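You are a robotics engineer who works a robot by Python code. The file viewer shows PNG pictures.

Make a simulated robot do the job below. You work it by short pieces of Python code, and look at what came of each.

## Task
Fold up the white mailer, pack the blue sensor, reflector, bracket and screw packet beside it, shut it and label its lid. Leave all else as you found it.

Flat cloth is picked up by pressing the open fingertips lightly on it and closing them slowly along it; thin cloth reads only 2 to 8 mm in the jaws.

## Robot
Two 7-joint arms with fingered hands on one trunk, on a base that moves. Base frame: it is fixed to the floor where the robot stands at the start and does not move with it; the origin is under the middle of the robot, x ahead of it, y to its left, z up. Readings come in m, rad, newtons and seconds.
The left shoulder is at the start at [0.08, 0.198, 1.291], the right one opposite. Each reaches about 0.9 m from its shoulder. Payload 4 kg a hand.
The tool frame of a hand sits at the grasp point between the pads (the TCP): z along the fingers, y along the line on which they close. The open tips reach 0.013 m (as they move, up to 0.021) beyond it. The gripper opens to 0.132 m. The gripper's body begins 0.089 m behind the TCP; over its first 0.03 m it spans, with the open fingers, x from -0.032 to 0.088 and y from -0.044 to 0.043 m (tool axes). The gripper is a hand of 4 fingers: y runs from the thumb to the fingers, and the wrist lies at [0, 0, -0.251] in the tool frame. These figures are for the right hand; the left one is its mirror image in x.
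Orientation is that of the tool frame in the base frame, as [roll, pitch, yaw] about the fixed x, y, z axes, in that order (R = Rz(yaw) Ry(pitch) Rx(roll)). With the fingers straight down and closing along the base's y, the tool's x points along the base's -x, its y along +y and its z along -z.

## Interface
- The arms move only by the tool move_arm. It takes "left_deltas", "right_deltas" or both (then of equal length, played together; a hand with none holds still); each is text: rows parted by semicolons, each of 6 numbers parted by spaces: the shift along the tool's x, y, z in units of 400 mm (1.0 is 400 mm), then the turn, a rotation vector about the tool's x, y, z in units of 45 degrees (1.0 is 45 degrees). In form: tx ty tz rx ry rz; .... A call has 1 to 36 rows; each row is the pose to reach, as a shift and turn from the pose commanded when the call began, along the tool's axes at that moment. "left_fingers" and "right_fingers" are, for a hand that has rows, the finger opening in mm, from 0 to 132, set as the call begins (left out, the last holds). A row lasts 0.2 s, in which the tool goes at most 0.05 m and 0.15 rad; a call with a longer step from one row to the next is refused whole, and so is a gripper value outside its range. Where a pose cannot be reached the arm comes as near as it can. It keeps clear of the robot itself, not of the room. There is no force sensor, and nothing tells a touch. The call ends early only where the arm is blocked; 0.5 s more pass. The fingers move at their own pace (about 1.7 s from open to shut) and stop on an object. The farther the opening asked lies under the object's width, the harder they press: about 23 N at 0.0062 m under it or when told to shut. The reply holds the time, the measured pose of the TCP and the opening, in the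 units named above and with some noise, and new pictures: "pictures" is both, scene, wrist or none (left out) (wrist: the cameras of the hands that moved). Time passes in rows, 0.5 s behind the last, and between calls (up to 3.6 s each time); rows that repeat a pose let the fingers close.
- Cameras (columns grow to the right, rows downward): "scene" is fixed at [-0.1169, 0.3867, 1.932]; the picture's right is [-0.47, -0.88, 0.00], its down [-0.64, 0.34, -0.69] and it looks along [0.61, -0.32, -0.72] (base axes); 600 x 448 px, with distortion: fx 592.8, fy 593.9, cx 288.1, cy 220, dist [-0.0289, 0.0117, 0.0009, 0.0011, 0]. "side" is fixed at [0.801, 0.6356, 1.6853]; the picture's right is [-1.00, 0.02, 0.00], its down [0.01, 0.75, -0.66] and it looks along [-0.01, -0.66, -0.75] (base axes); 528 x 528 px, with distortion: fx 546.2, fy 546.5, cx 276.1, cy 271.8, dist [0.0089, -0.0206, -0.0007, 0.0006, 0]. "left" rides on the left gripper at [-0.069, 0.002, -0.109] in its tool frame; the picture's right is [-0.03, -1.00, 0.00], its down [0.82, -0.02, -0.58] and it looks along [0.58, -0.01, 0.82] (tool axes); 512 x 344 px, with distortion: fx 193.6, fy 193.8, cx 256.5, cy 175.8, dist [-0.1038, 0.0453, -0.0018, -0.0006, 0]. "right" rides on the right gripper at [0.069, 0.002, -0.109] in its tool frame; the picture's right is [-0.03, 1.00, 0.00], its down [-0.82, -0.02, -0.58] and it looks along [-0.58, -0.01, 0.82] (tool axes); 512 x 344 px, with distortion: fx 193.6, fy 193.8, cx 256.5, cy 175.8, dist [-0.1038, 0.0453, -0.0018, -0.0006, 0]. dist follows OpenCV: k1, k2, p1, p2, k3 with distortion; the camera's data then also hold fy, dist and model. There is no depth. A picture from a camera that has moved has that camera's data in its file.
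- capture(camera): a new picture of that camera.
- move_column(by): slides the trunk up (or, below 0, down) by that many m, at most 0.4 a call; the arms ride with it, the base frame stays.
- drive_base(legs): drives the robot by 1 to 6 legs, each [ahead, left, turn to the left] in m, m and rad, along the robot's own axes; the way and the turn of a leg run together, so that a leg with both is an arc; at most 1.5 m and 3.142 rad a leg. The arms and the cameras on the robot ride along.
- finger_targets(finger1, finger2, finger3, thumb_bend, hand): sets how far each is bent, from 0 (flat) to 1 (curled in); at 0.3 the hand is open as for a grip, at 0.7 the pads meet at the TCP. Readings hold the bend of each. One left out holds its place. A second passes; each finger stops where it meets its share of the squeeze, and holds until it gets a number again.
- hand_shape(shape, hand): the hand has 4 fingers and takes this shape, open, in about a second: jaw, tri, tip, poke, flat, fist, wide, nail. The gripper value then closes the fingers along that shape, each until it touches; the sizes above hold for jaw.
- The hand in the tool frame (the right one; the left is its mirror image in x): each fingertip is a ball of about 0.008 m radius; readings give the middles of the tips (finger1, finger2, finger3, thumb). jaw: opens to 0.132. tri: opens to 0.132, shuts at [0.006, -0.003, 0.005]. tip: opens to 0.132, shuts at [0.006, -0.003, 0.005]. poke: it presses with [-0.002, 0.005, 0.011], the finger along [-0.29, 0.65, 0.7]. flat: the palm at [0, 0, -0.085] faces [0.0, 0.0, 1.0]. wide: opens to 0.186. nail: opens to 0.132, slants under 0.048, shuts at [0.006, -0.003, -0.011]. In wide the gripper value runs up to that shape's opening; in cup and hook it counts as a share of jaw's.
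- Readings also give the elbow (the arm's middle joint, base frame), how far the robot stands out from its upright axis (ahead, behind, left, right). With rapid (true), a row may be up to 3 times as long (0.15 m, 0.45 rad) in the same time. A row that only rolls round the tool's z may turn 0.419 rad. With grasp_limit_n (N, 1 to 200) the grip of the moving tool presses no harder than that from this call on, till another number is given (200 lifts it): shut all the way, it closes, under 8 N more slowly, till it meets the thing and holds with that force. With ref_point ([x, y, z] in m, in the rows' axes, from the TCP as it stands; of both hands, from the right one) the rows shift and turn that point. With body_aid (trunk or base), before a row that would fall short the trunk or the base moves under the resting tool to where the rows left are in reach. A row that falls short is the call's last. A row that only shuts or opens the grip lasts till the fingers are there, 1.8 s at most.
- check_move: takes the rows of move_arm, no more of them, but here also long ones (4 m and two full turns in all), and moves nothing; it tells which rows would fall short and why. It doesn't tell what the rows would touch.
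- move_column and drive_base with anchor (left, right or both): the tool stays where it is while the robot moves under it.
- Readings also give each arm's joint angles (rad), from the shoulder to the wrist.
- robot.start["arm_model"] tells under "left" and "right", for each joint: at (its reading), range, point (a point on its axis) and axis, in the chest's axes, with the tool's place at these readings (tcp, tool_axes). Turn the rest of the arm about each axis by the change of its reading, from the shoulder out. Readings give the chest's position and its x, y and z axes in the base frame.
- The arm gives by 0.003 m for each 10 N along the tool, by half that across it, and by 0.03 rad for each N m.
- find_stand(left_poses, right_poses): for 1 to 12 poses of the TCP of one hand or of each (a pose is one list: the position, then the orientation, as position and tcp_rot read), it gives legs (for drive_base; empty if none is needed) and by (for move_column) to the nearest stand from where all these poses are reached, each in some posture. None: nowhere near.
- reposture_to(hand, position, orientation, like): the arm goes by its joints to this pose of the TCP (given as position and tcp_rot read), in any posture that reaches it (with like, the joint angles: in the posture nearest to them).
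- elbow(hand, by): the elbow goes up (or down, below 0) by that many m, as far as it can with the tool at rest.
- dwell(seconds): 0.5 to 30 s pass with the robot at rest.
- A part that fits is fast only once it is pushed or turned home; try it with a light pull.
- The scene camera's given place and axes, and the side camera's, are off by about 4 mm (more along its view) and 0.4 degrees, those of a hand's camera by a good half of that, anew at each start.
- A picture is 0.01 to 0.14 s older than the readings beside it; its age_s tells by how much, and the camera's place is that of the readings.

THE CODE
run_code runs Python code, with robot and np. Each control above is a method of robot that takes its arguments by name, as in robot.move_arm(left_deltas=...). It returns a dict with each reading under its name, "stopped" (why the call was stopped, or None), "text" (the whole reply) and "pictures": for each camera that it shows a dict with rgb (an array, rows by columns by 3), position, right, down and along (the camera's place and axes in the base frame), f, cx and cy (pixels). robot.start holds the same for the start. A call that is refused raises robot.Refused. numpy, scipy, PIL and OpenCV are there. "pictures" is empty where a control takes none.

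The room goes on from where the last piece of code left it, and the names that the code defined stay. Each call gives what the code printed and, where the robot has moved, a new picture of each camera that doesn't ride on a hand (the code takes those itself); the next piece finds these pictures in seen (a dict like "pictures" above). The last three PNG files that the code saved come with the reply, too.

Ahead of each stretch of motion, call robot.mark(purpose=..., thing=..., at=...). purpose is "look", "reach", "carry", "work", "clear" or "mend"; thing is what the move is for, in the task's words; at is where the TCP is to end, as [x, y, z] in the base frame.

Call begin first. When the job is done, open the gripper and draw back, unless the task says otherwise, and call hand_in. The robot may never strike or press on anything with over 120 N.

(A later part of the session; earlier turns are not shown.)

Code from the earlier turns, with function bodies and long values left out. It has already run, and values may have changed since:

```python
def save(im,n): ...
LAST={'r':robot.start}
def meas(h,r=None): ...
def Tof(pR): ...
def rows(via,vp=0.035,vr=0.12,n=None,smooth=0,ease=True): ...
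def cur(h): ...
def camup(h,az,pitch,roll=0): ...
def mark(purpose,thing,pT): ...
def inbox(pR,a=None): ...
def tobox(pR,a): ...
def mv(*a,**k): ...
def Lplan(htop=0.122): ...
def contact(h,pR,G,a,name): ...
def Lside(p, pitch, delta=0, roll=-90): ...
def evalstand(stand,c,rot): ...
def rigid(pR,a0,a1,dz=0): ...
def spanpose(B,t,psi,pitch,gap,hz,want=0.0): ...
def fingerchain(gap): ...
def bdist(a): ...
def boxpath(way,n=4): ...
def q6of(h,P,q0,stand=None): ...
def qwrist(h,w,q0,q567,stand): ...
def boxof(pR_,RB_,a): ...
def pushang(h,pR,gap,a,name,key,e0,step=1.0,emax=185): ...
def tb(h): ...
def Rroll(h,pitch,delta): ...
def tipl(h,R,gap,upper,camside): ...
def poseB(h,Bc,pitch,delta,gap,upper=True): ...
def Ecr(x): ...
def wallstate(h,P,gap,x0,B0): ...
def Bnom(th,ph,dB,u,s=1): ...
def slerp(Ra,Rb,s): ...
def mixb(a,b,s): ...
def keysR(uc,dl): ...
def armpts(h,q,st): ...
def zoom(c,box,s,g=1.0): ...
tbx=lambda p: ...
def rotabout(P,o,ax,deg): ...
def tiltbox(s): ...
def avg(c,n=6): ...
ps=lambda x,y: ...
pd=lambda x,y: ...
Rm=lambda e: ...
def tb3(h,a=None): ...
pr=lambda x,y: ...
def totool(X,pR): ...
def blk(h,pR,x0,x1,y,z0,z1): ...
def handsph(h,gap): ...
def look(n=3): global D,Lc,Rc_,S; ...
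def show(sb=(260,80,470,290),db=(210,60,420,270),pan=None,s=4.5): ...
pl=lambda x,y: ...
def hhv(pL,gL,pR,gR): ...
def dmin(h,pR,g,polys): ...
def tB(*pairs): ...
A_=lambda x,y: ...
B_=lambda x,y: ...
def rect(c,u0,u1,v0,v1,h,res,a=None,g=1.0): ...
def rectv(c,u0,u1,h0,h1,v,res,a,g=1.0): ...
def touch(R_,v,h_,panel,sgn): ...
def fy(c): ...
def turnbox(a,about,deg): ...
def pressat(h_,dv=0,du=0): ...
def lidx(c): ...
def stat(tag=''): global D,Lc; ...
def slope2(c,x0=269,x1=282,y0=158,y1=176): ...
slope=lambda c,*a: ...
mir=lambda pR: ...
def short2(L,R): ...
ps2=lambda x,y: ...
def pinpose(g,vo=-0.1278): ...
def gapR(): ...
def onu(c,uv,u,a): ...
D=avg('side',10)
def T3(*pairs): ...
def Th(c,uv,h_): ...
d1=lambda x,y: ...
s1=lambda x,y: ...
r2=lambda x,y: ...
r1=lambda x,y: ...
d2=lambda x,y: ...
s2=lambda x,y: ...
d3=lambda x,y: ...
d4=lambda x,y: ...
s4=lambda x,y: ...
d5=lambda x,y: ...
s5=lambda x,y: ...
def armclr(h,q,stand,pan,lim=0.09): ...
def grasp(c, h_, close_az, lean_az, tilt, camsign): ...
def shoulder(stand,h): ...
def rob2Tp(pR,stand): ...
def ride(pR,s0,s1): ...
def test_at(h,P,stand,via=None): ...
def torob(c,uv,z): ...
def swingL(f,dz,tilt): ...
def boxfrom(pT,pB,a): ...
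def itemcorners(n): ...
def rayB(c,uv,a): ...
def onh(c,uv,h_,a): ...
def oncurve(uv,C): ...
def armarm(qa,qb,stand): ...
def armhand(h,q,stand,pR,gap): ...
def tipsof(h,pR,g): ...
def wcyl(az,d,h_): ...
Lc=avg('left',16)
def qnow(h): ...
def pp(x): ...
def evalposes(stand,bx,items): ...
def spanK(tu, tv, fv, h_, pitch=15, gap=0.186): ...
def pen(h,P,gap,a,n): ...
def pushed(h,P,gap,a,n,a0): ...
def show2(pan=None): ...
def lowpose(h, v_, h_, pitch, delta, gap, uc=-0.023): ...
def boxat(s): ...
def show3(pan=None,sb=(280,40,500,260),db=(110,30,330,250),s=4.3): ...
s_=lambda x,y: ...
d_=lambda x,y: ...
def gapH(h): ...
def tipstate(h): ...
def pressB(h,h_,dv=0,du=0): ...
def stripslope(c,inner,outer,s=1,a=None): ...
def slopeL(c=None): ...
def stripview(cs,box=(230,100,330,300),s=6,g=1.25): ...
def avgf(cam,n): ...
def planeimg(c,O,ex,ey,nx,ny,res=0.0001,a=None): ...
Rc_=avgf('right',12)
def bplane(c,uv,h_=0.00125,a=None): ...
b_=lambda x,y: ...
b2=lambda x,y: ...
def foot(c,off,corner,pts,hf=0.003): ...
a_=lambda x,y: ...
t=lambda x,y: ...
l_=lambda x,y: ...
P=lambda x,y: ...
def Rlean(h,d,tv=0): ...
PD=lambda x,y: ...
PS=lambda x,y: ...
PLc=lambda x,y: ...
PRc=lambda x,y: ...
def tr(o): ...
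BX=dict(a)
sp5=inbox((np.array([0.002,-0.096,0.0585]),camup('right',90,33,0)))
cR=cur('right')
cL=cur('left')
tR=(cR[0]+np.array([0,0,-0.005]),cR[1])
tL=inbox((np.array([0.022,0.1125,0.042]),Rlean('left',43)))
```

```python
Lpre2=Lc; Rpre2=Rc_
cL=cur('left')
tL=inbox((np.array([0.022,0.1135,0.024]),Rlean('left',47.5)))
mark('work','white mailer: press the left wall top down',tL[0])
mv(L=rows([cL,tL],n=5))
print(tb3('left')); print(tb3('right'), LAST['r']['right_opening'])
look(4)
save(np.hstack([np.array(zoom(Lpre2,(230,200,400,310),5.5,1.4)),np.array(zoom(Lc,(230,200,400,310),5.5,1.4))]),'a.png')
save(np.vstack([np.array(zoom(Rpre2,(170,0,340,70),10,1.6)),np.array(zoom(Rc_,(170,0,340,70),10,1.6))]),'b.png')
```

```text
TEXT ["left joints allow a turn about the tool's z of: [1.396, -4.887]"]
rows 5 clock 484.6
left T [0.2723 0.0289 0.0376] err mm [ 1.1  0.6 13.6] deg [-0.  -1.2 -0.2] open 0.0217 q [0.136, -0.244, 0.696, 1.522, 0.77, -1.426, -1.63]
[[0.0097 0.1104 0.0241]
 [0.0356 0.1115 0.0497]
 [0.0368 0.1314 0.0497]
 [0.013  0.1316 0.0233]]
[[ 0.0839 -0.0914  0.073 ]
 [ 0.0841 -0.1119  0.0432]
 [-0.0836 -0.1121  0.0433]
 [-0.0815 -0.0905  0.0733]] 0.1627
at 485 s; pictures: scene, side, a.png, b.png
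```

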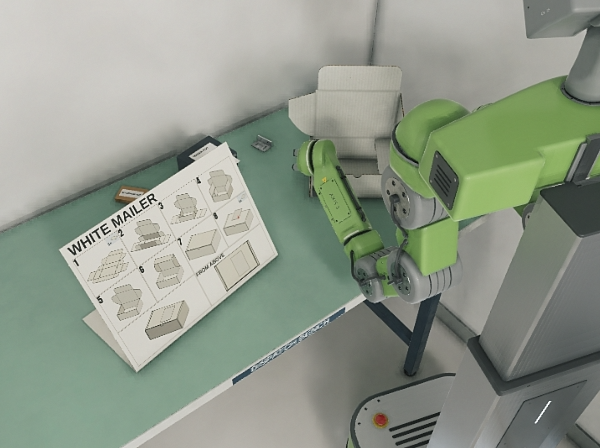

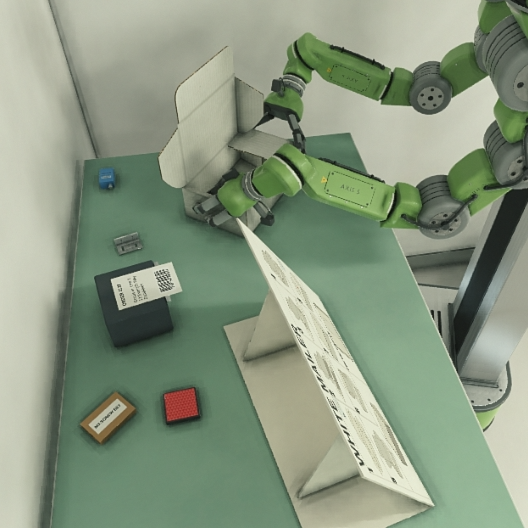

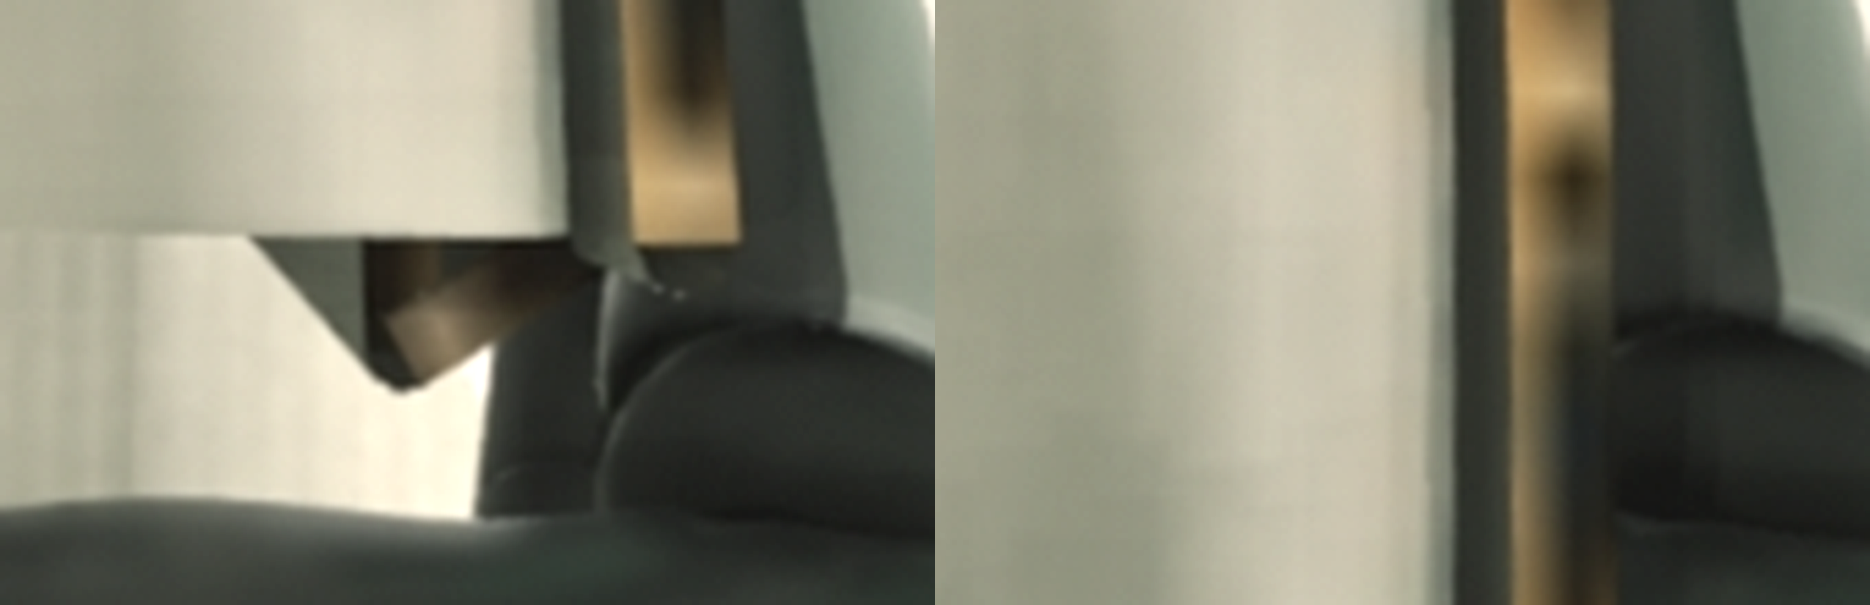

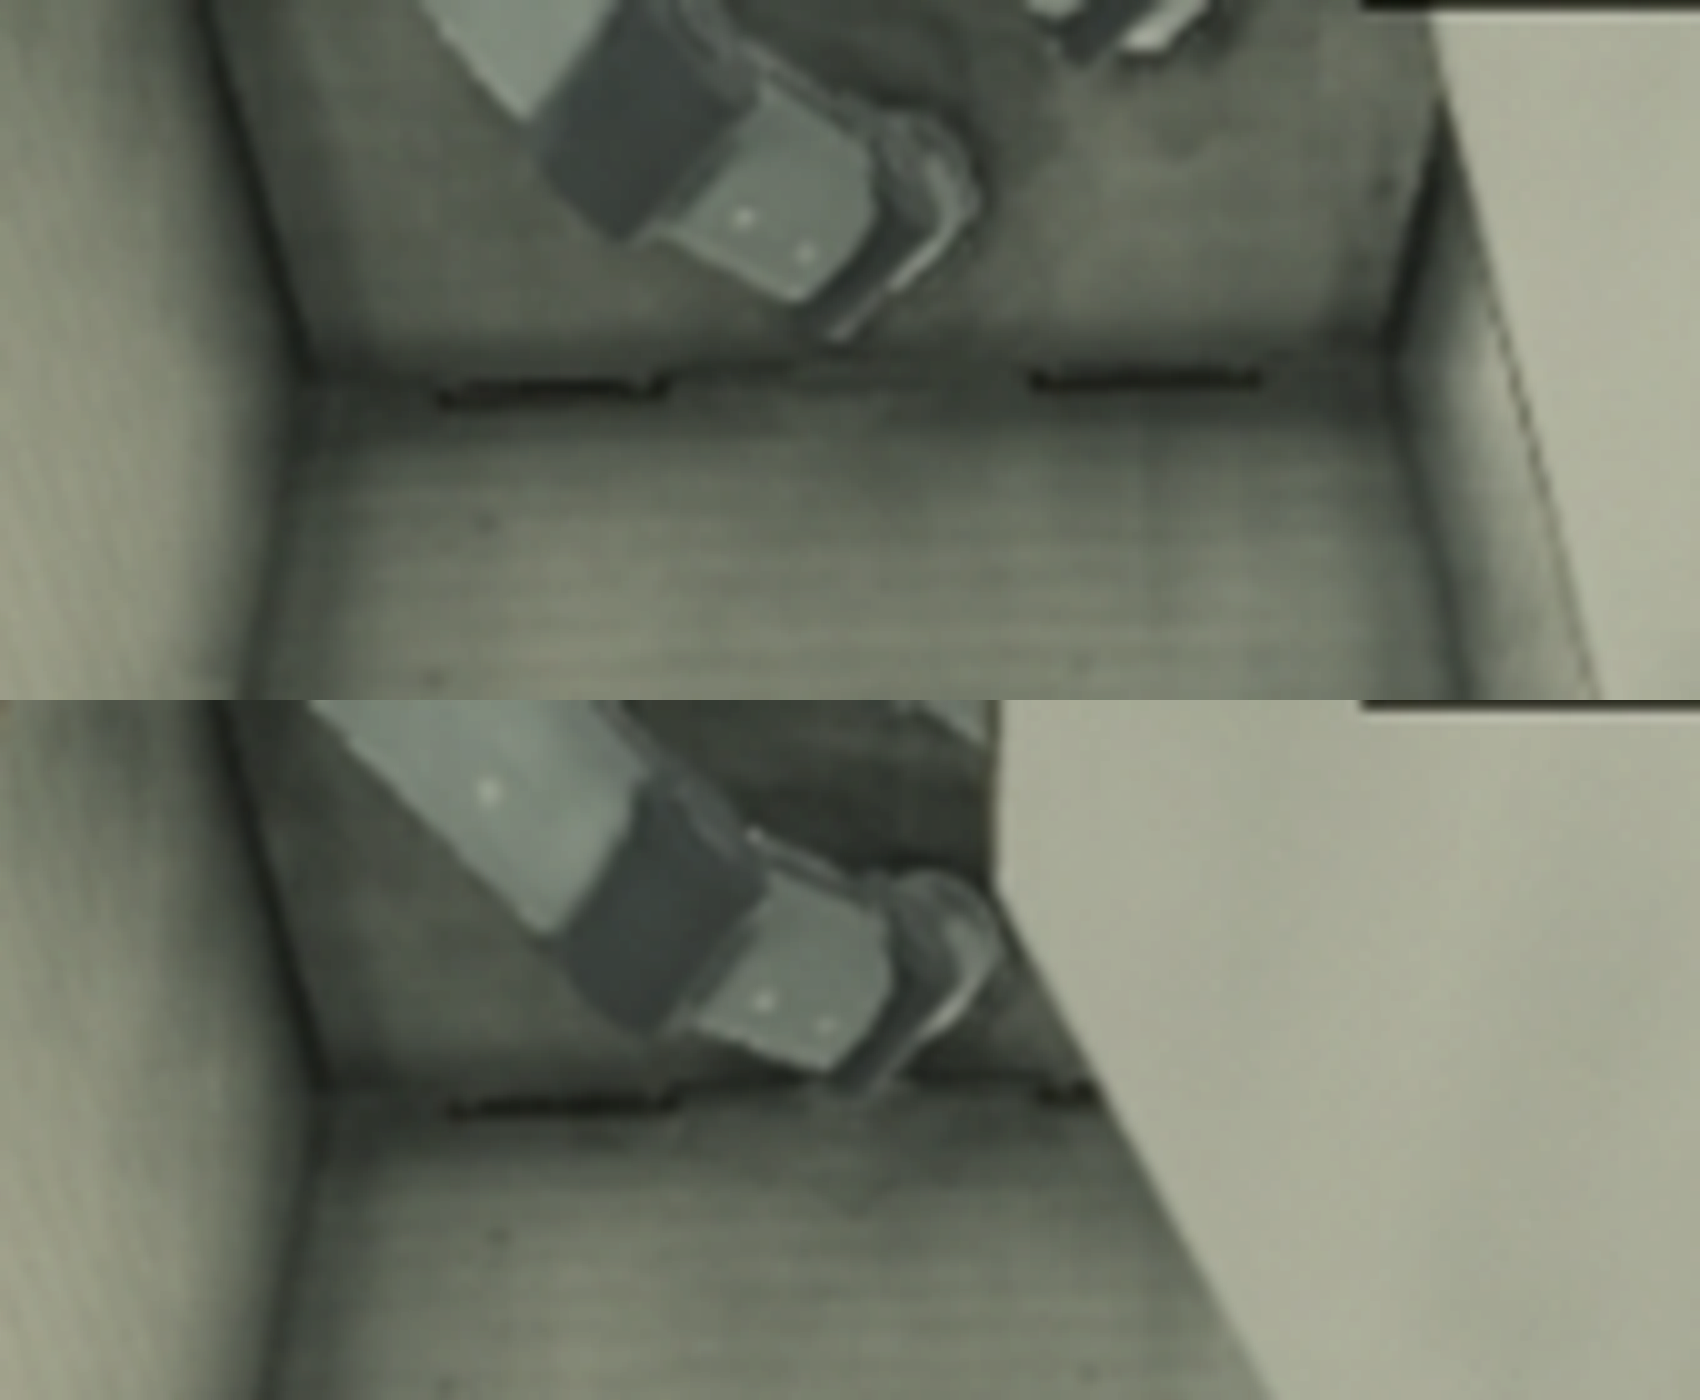

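```python
Rp1=Rc_
cL=cur('left')
tL=inbox((np.array([0.022,0.1140,0.0245]),Rlean('left',53)))
mv(L=rows([cL,tL],n=3))
print(tb3('left')); print(tb3('right'), LAST['r']['right_opening'])
look(6)
save(np.vstack([np.array(zoom(Rp1,(170,0,340,70),10,1.6)),np.array(zoom(Rc_,(170,0,340,70),10,1.6))]),'c.png')
show3()
```

```text
TEXT ["left joints allow a turn about the tool's z of: [1.222, -4.887]"]
rows 3 clock 485.6
left T [0.2725 0.0286 0.0378] err mm [ 0.9 -0.  13.3] deg [2.5 0.6 0.9] open 0.0216 q [0.133, -0.269, 0.675, 1.55, 0.74, -1.344, -1.662]
[[0.0107 0.1104 0.0237]
 [0.0354 0.1115 0.0504]
 [0.0362 0.1314 0.0508]
 [0.0136 0.1316 0.0233]]
[[ 0.0835 -0.0916  0.073 ]
 [ 0.0838 -0.1121  0.0432]
 [-0.0839 -0.1123  0.0433]
 [-0.0819 -0.0907  0.0733]] 0.1613
at 486 s; pictures: scene, side, c.png, a.png, b.png
```

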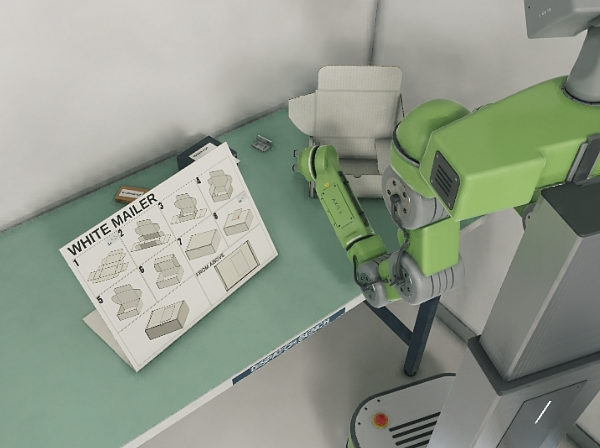

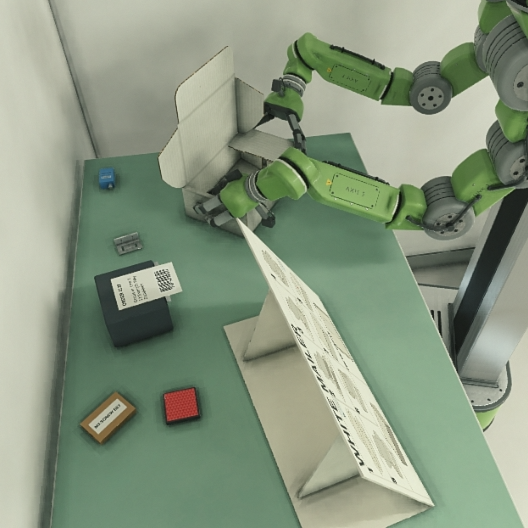

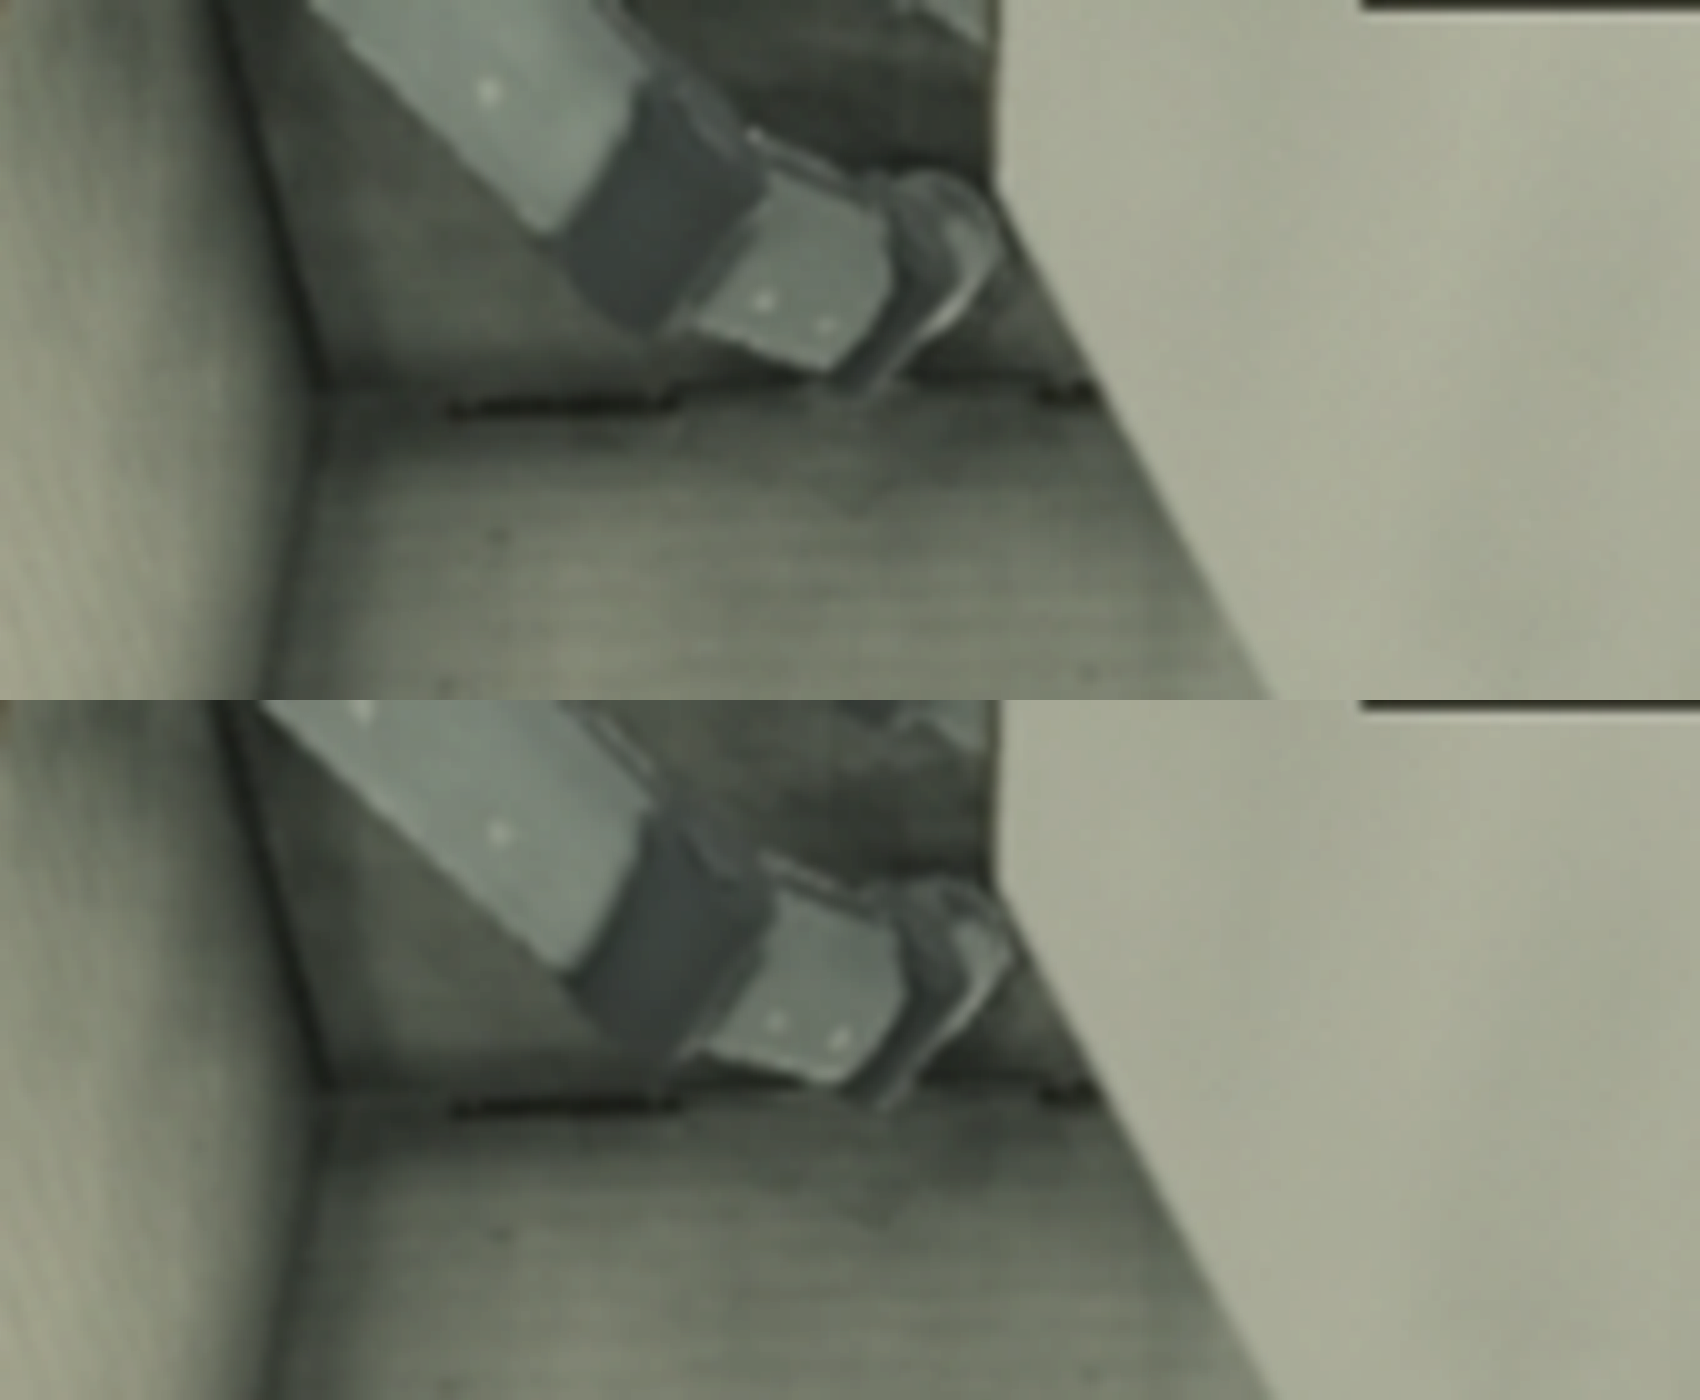

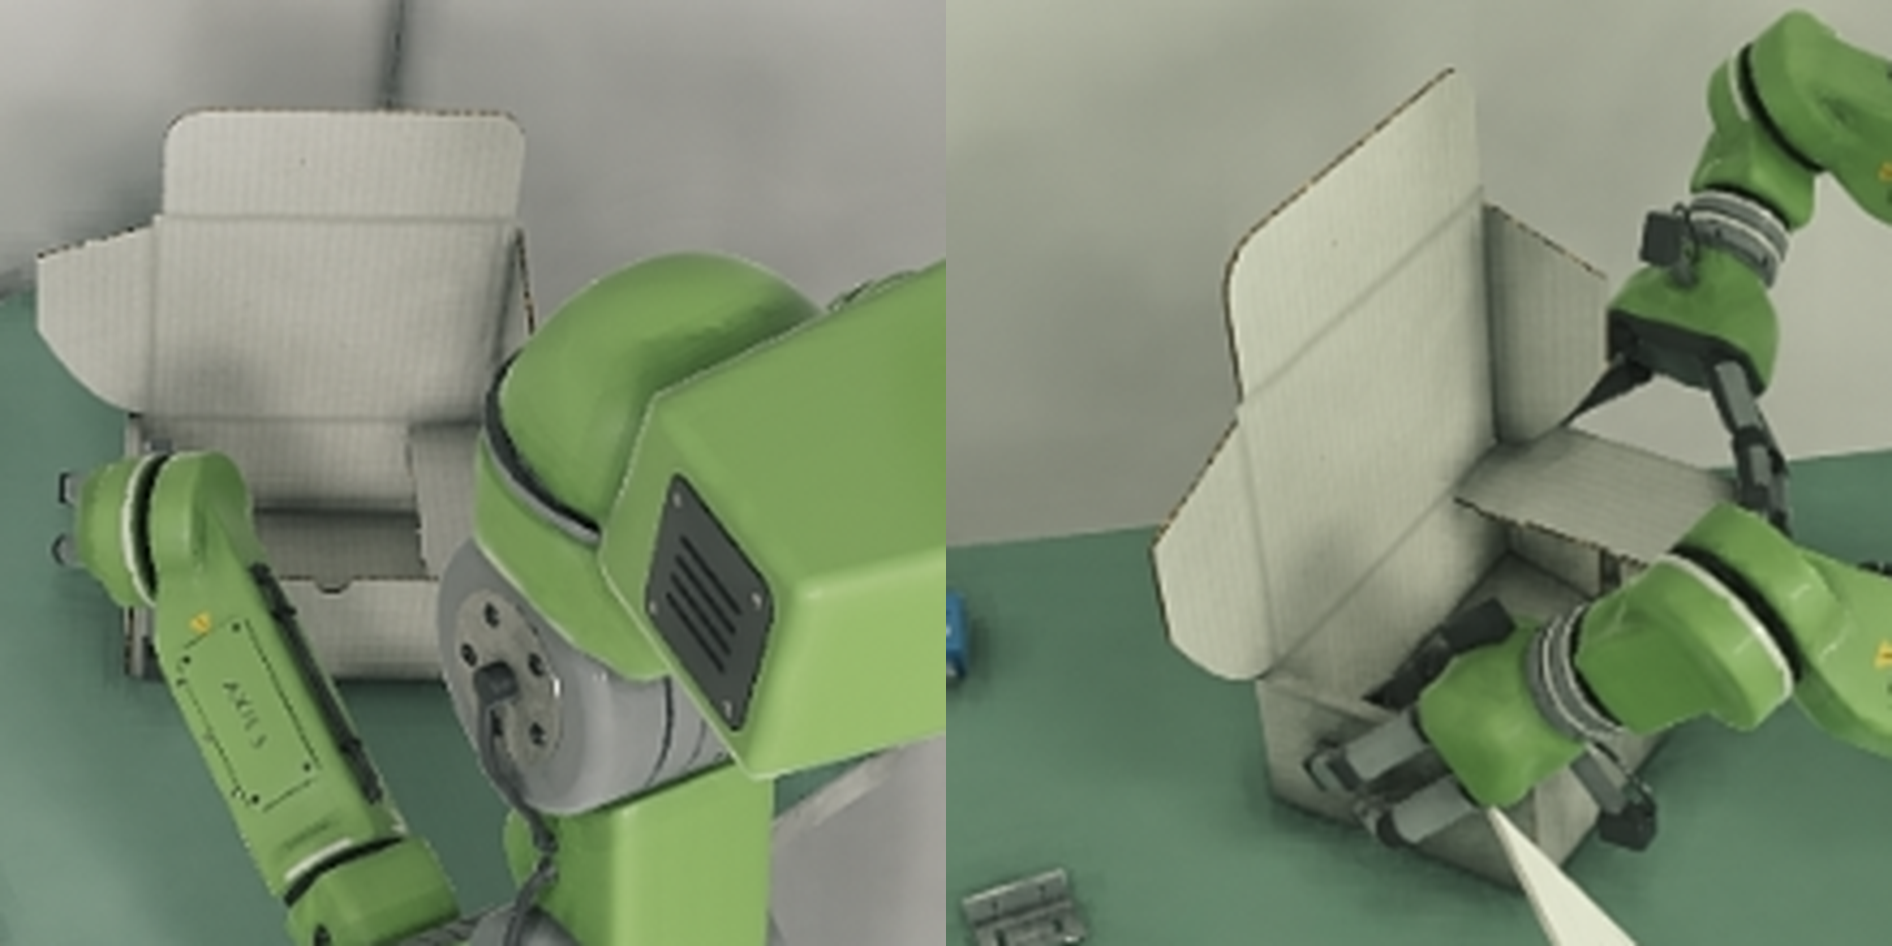

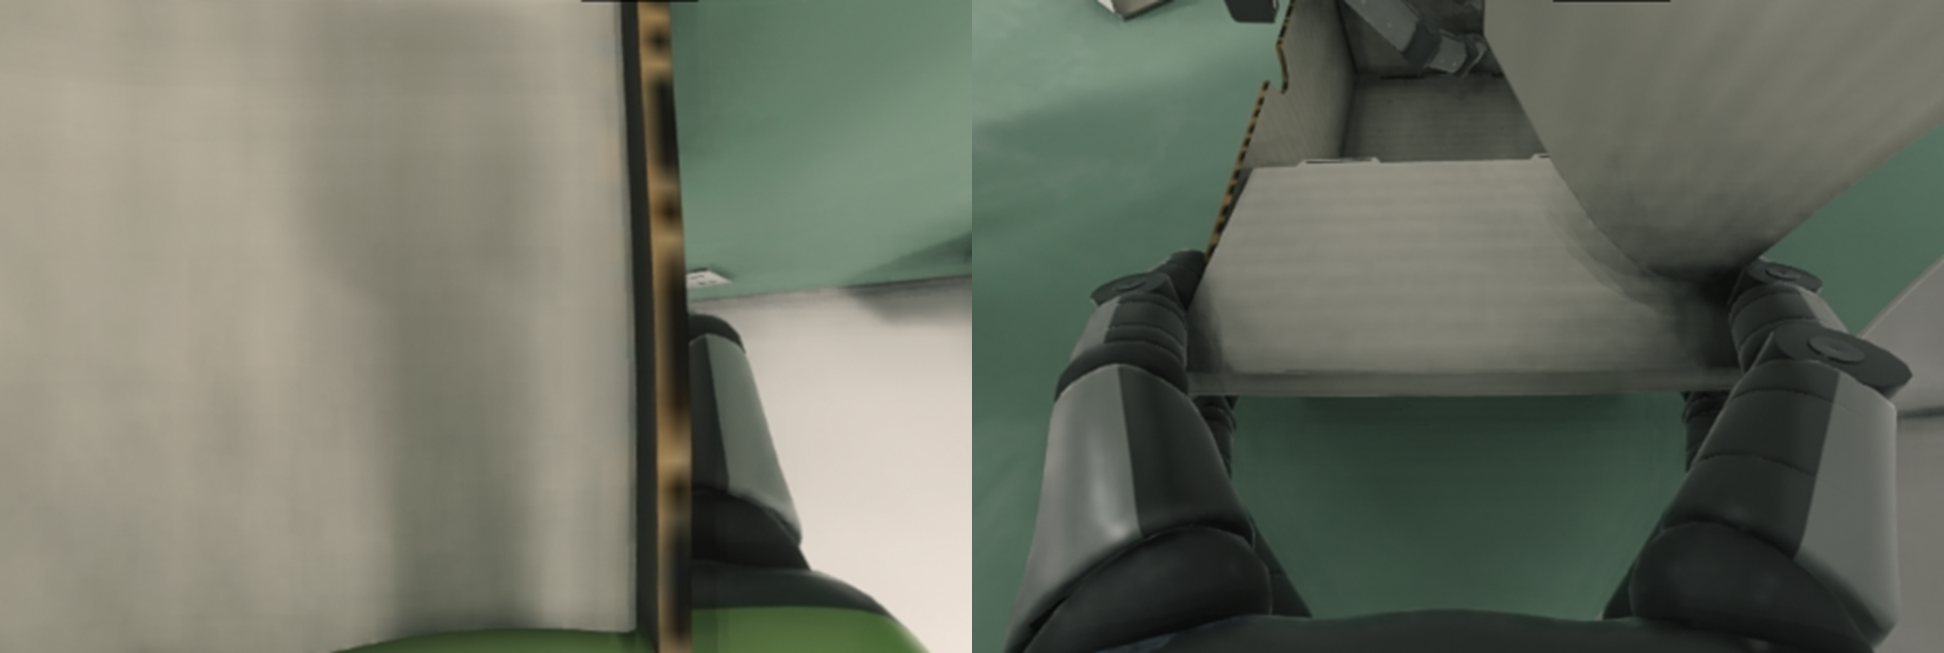

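```python
Rp2=Rc_
cL=cur('left'); cR=cur('right')
tL=inbox((np.array([0.023,0.1145,0.0235]),Rlean('left',57)))
mv(L=rows([cL,tL],n=3)+[tL],R=[cR]*4,lf=28,rf=166)
print(tb3('left')); print(tb3('right'), LAST['r']['right_opening'])
def lean_of(h):
    p,R_=tobox(Tof(meas(h)),BX) if False else tobox(Tof(meas(h)),BX)
    return np.round(p,4), round(float(np.degrees(np.arctan2(R_[0,2],-R_[2,2]))),1), round(float(np.degrees(np.arcsin(R_[1,2]))),1)
try: print(lean_of('left'))
except Exception as e: print('err',e)
look(6)
save(np.vstack([np.array(zoom(Rp2,(170,0,340,70),10,1.6)),np.array(zoom(Rc_,(170,0,340,70),10,1.6))]),'c.png')
show3()
```

```text
TEXT ["left joints allow a turn about the tool's z of: [1.222, -5.061]", "right joints allow a turn about the tool's z of: [2.269, -4.014]"]
rows 4 clock 486.9
left T [0.2718 0.0274 0.0384] err mm [-0.8 -1.  14.9] deg [2.7 2.1 1.7] open 0.0257 q [0.141, -0.283, 0.656, 1.566, 0.747, -1.274, -1.691]
right T [ 0.1186 -0.1219  0.055 ] err mm [-4.6 -0.7  1.5] deg [ 0.3 -0.3  0.2] open 0.166 q [0.023, -0.295, 0.88, 1.29, 1.499, -1.803, 0.983]
[[0.0106 0.1051 0.0247]
 [0.0366 0.1078 0.0512]
 [0.0367 0.1336 0.0505]
 [0.0145 0.1333 0.0224]]
[[ 0.085  -0.0926  0.0723]
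 [ 0.0859 -0.1122  0.0425]
 [-0.0892 -0.1129  0.0413]
 [-0.0867 -0.0918  0.0728]] 0.166
(array([0.023 , 0.1132, 0.0384]), 53.7, 1.9)
at 487 s; pictures: scene, side, c.png, a.png, b.png
```

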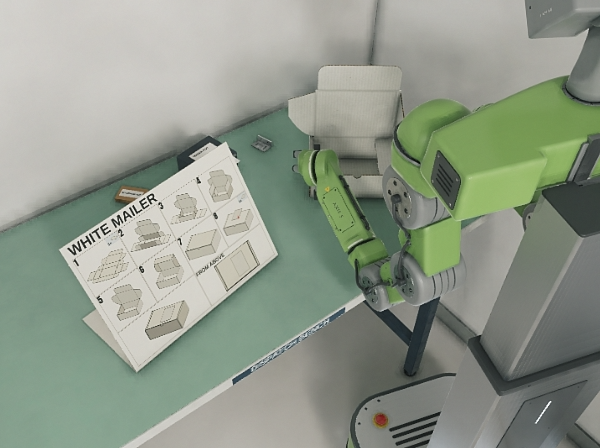

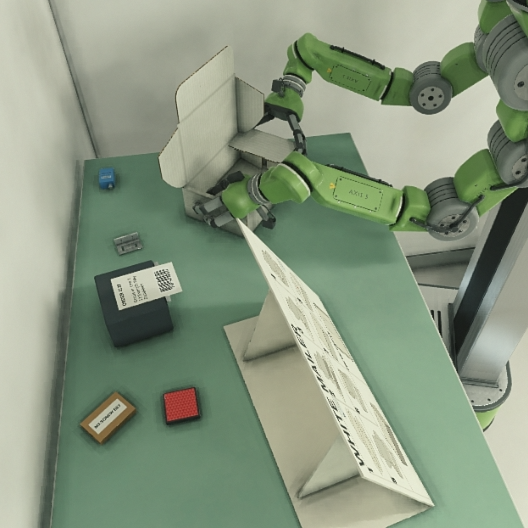

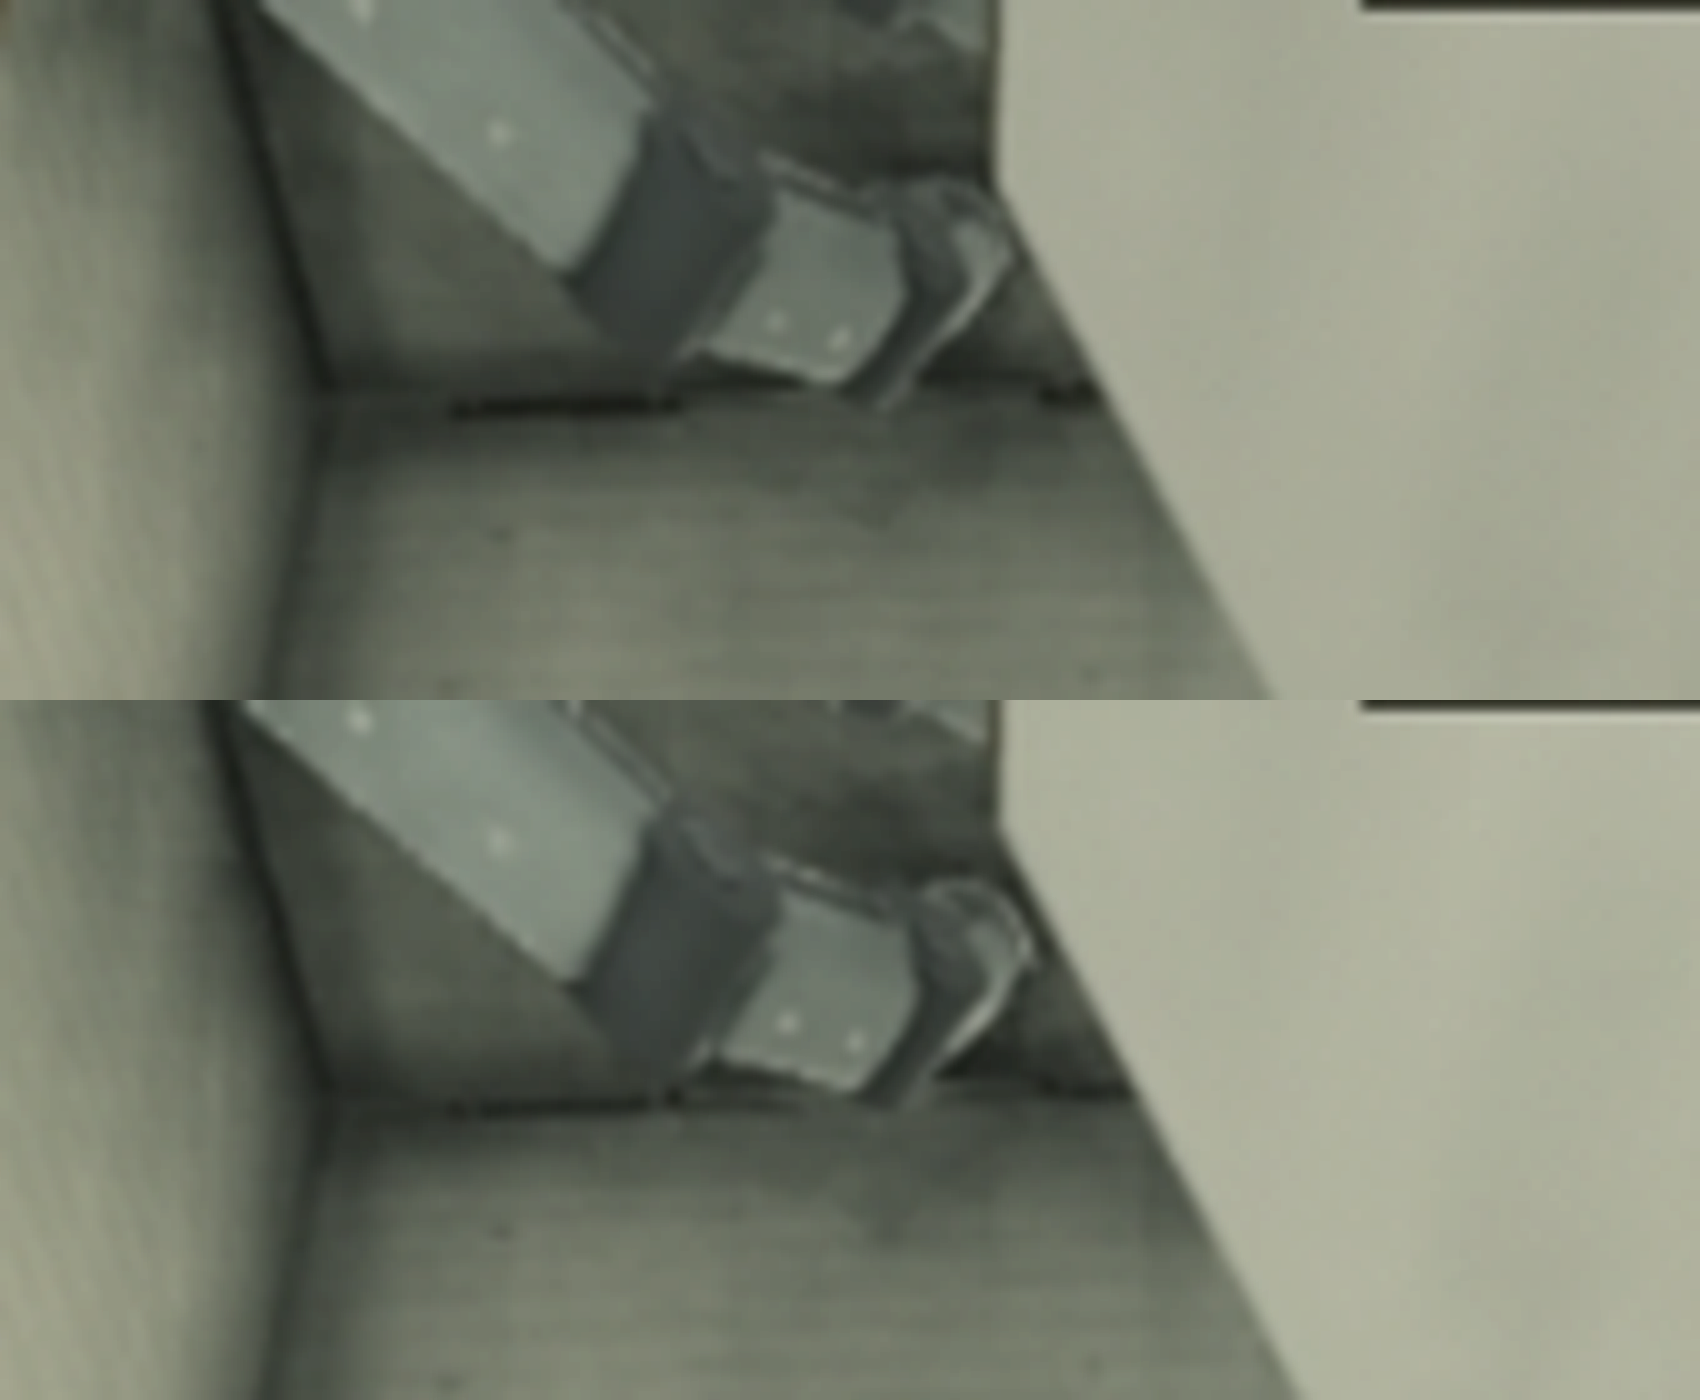

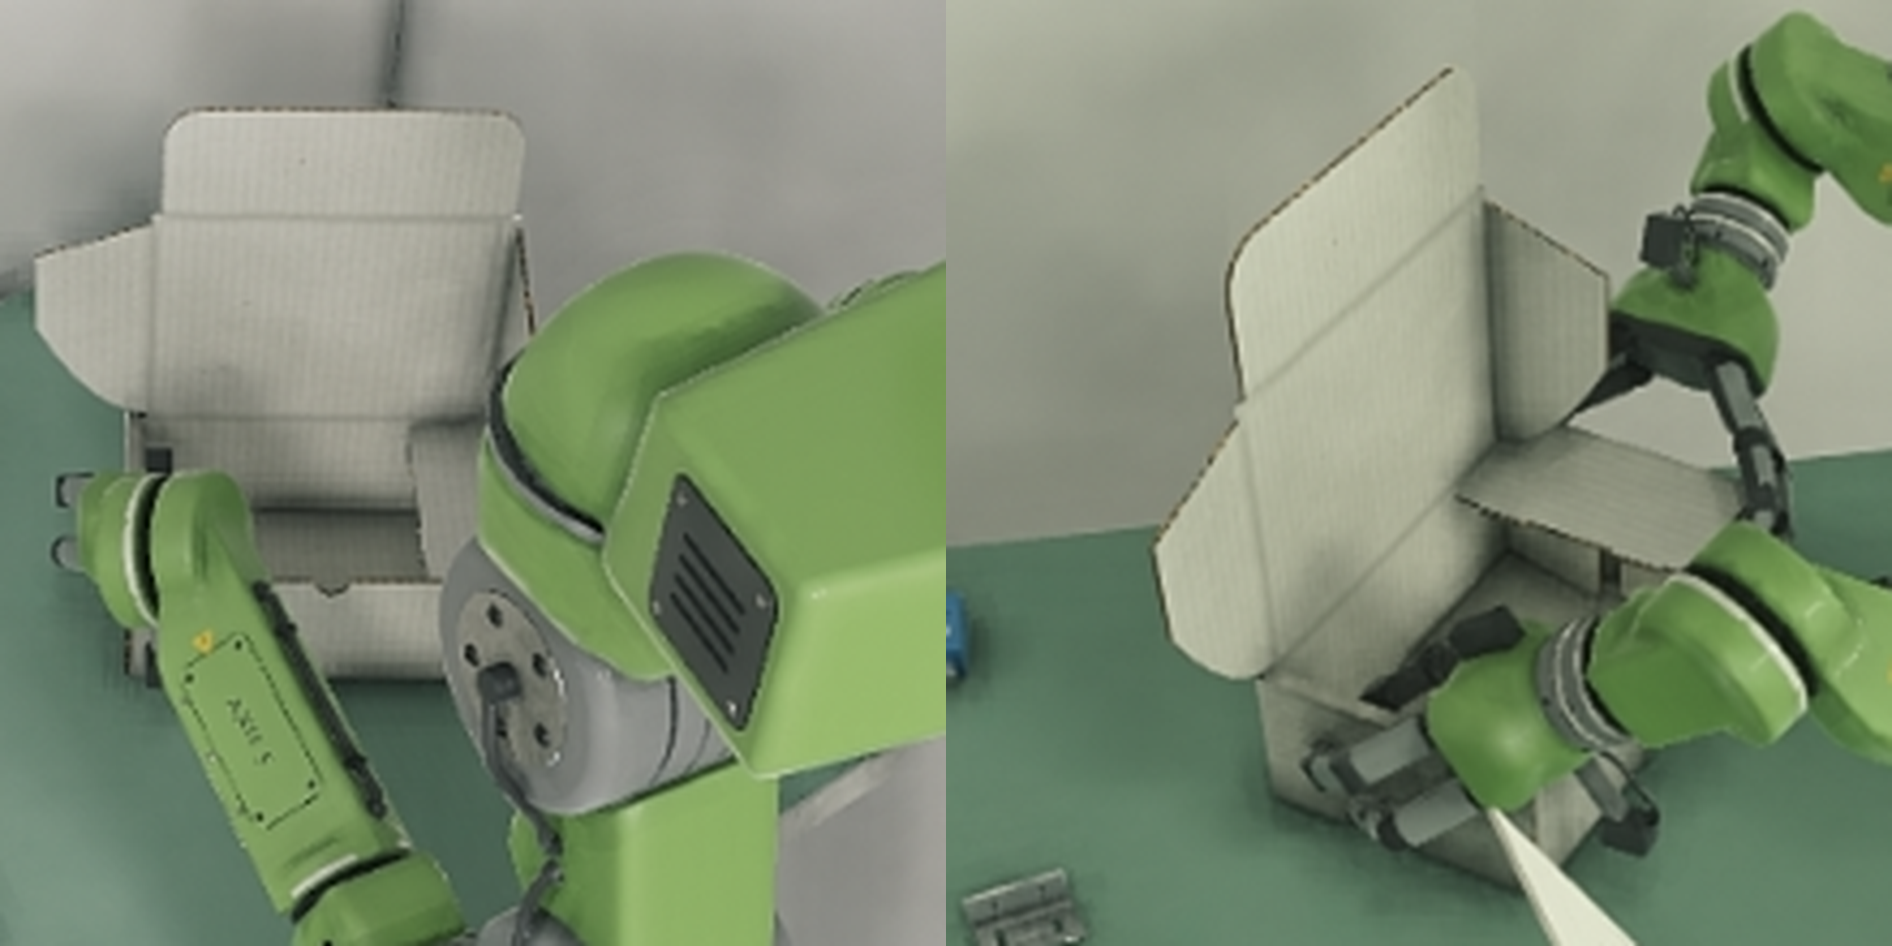

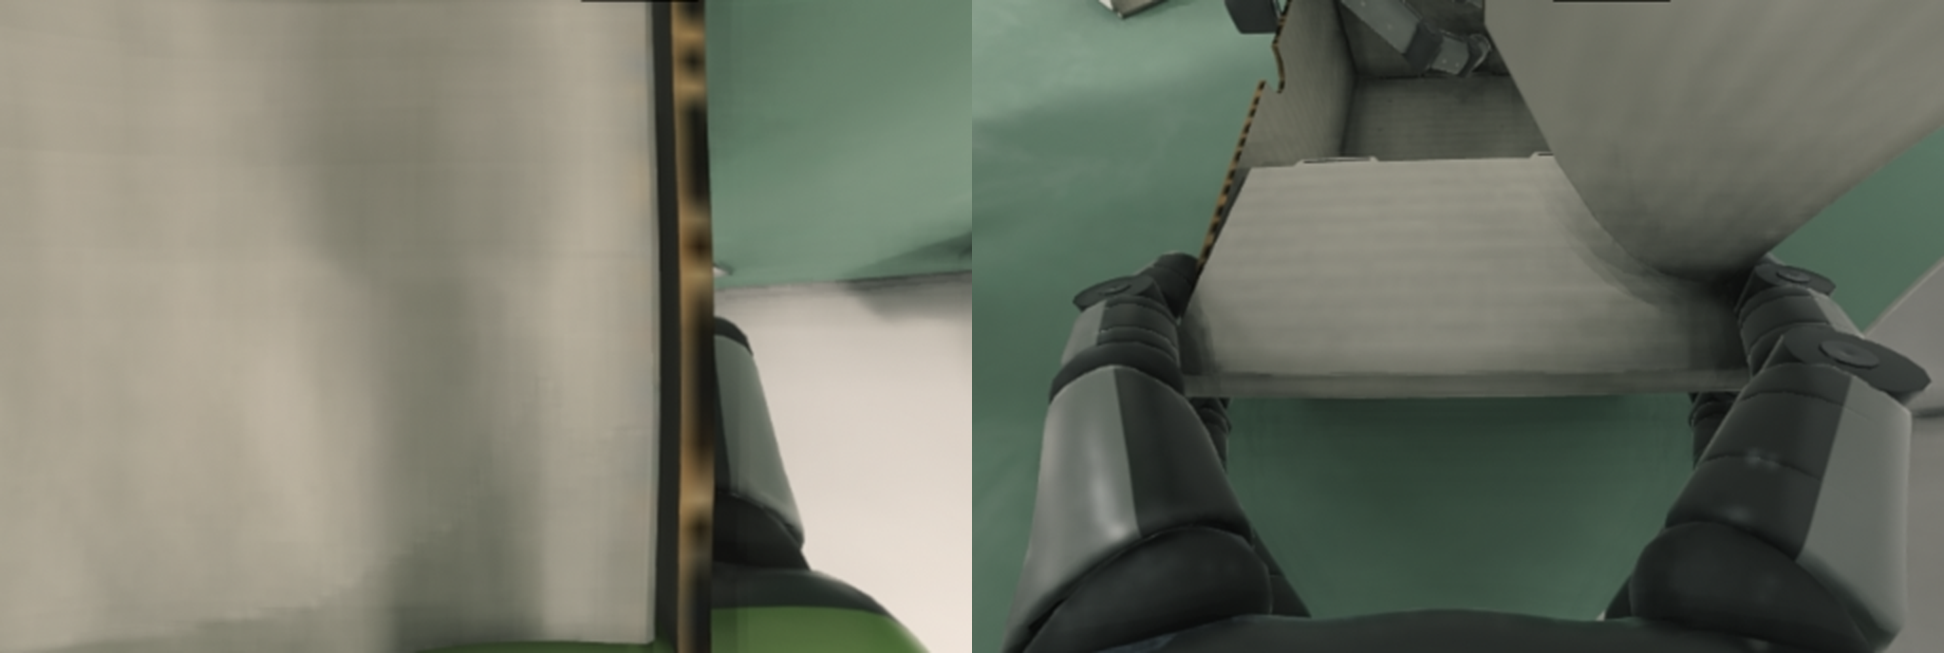

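```python
Rp3=Rc_
cL=cur('left')
mv(L=[cL],lf=0)
print(tb3('left')); print(lean_of('left'))
look(6)
save(np.vstack([np.array(zoom(Rp3,(170,0,340,70),10,1.6)),np.array(zoom(Rc_,(170,0,340,70),10,1.6))]),'c.png')
```

```text
TEXT ["left joints allow a turn about the tool's z of: [1.222, -5.061]"]
rows 1 clock 487.6
left T [0.2721 0.0277 0.0384] err mm [-0.6 -0.7 14.9] deg [2.6 1.8 1.8] open 0.0141 q [0.14, -0.284, 0.656, 1.566, 0.742, -1.269, -1.689]
[[0.0169 0.1014 0.0205]
 [0.0379 0.1091 0.0501]
 [0.0381 0.1326 0.0493]
 [0.0155 0.1329 0.0194]]
(array([0.023 , 0.1136, 0.0384]), 53.9, 2.0)
at 488 s; pictures: scene, side, c.png
```

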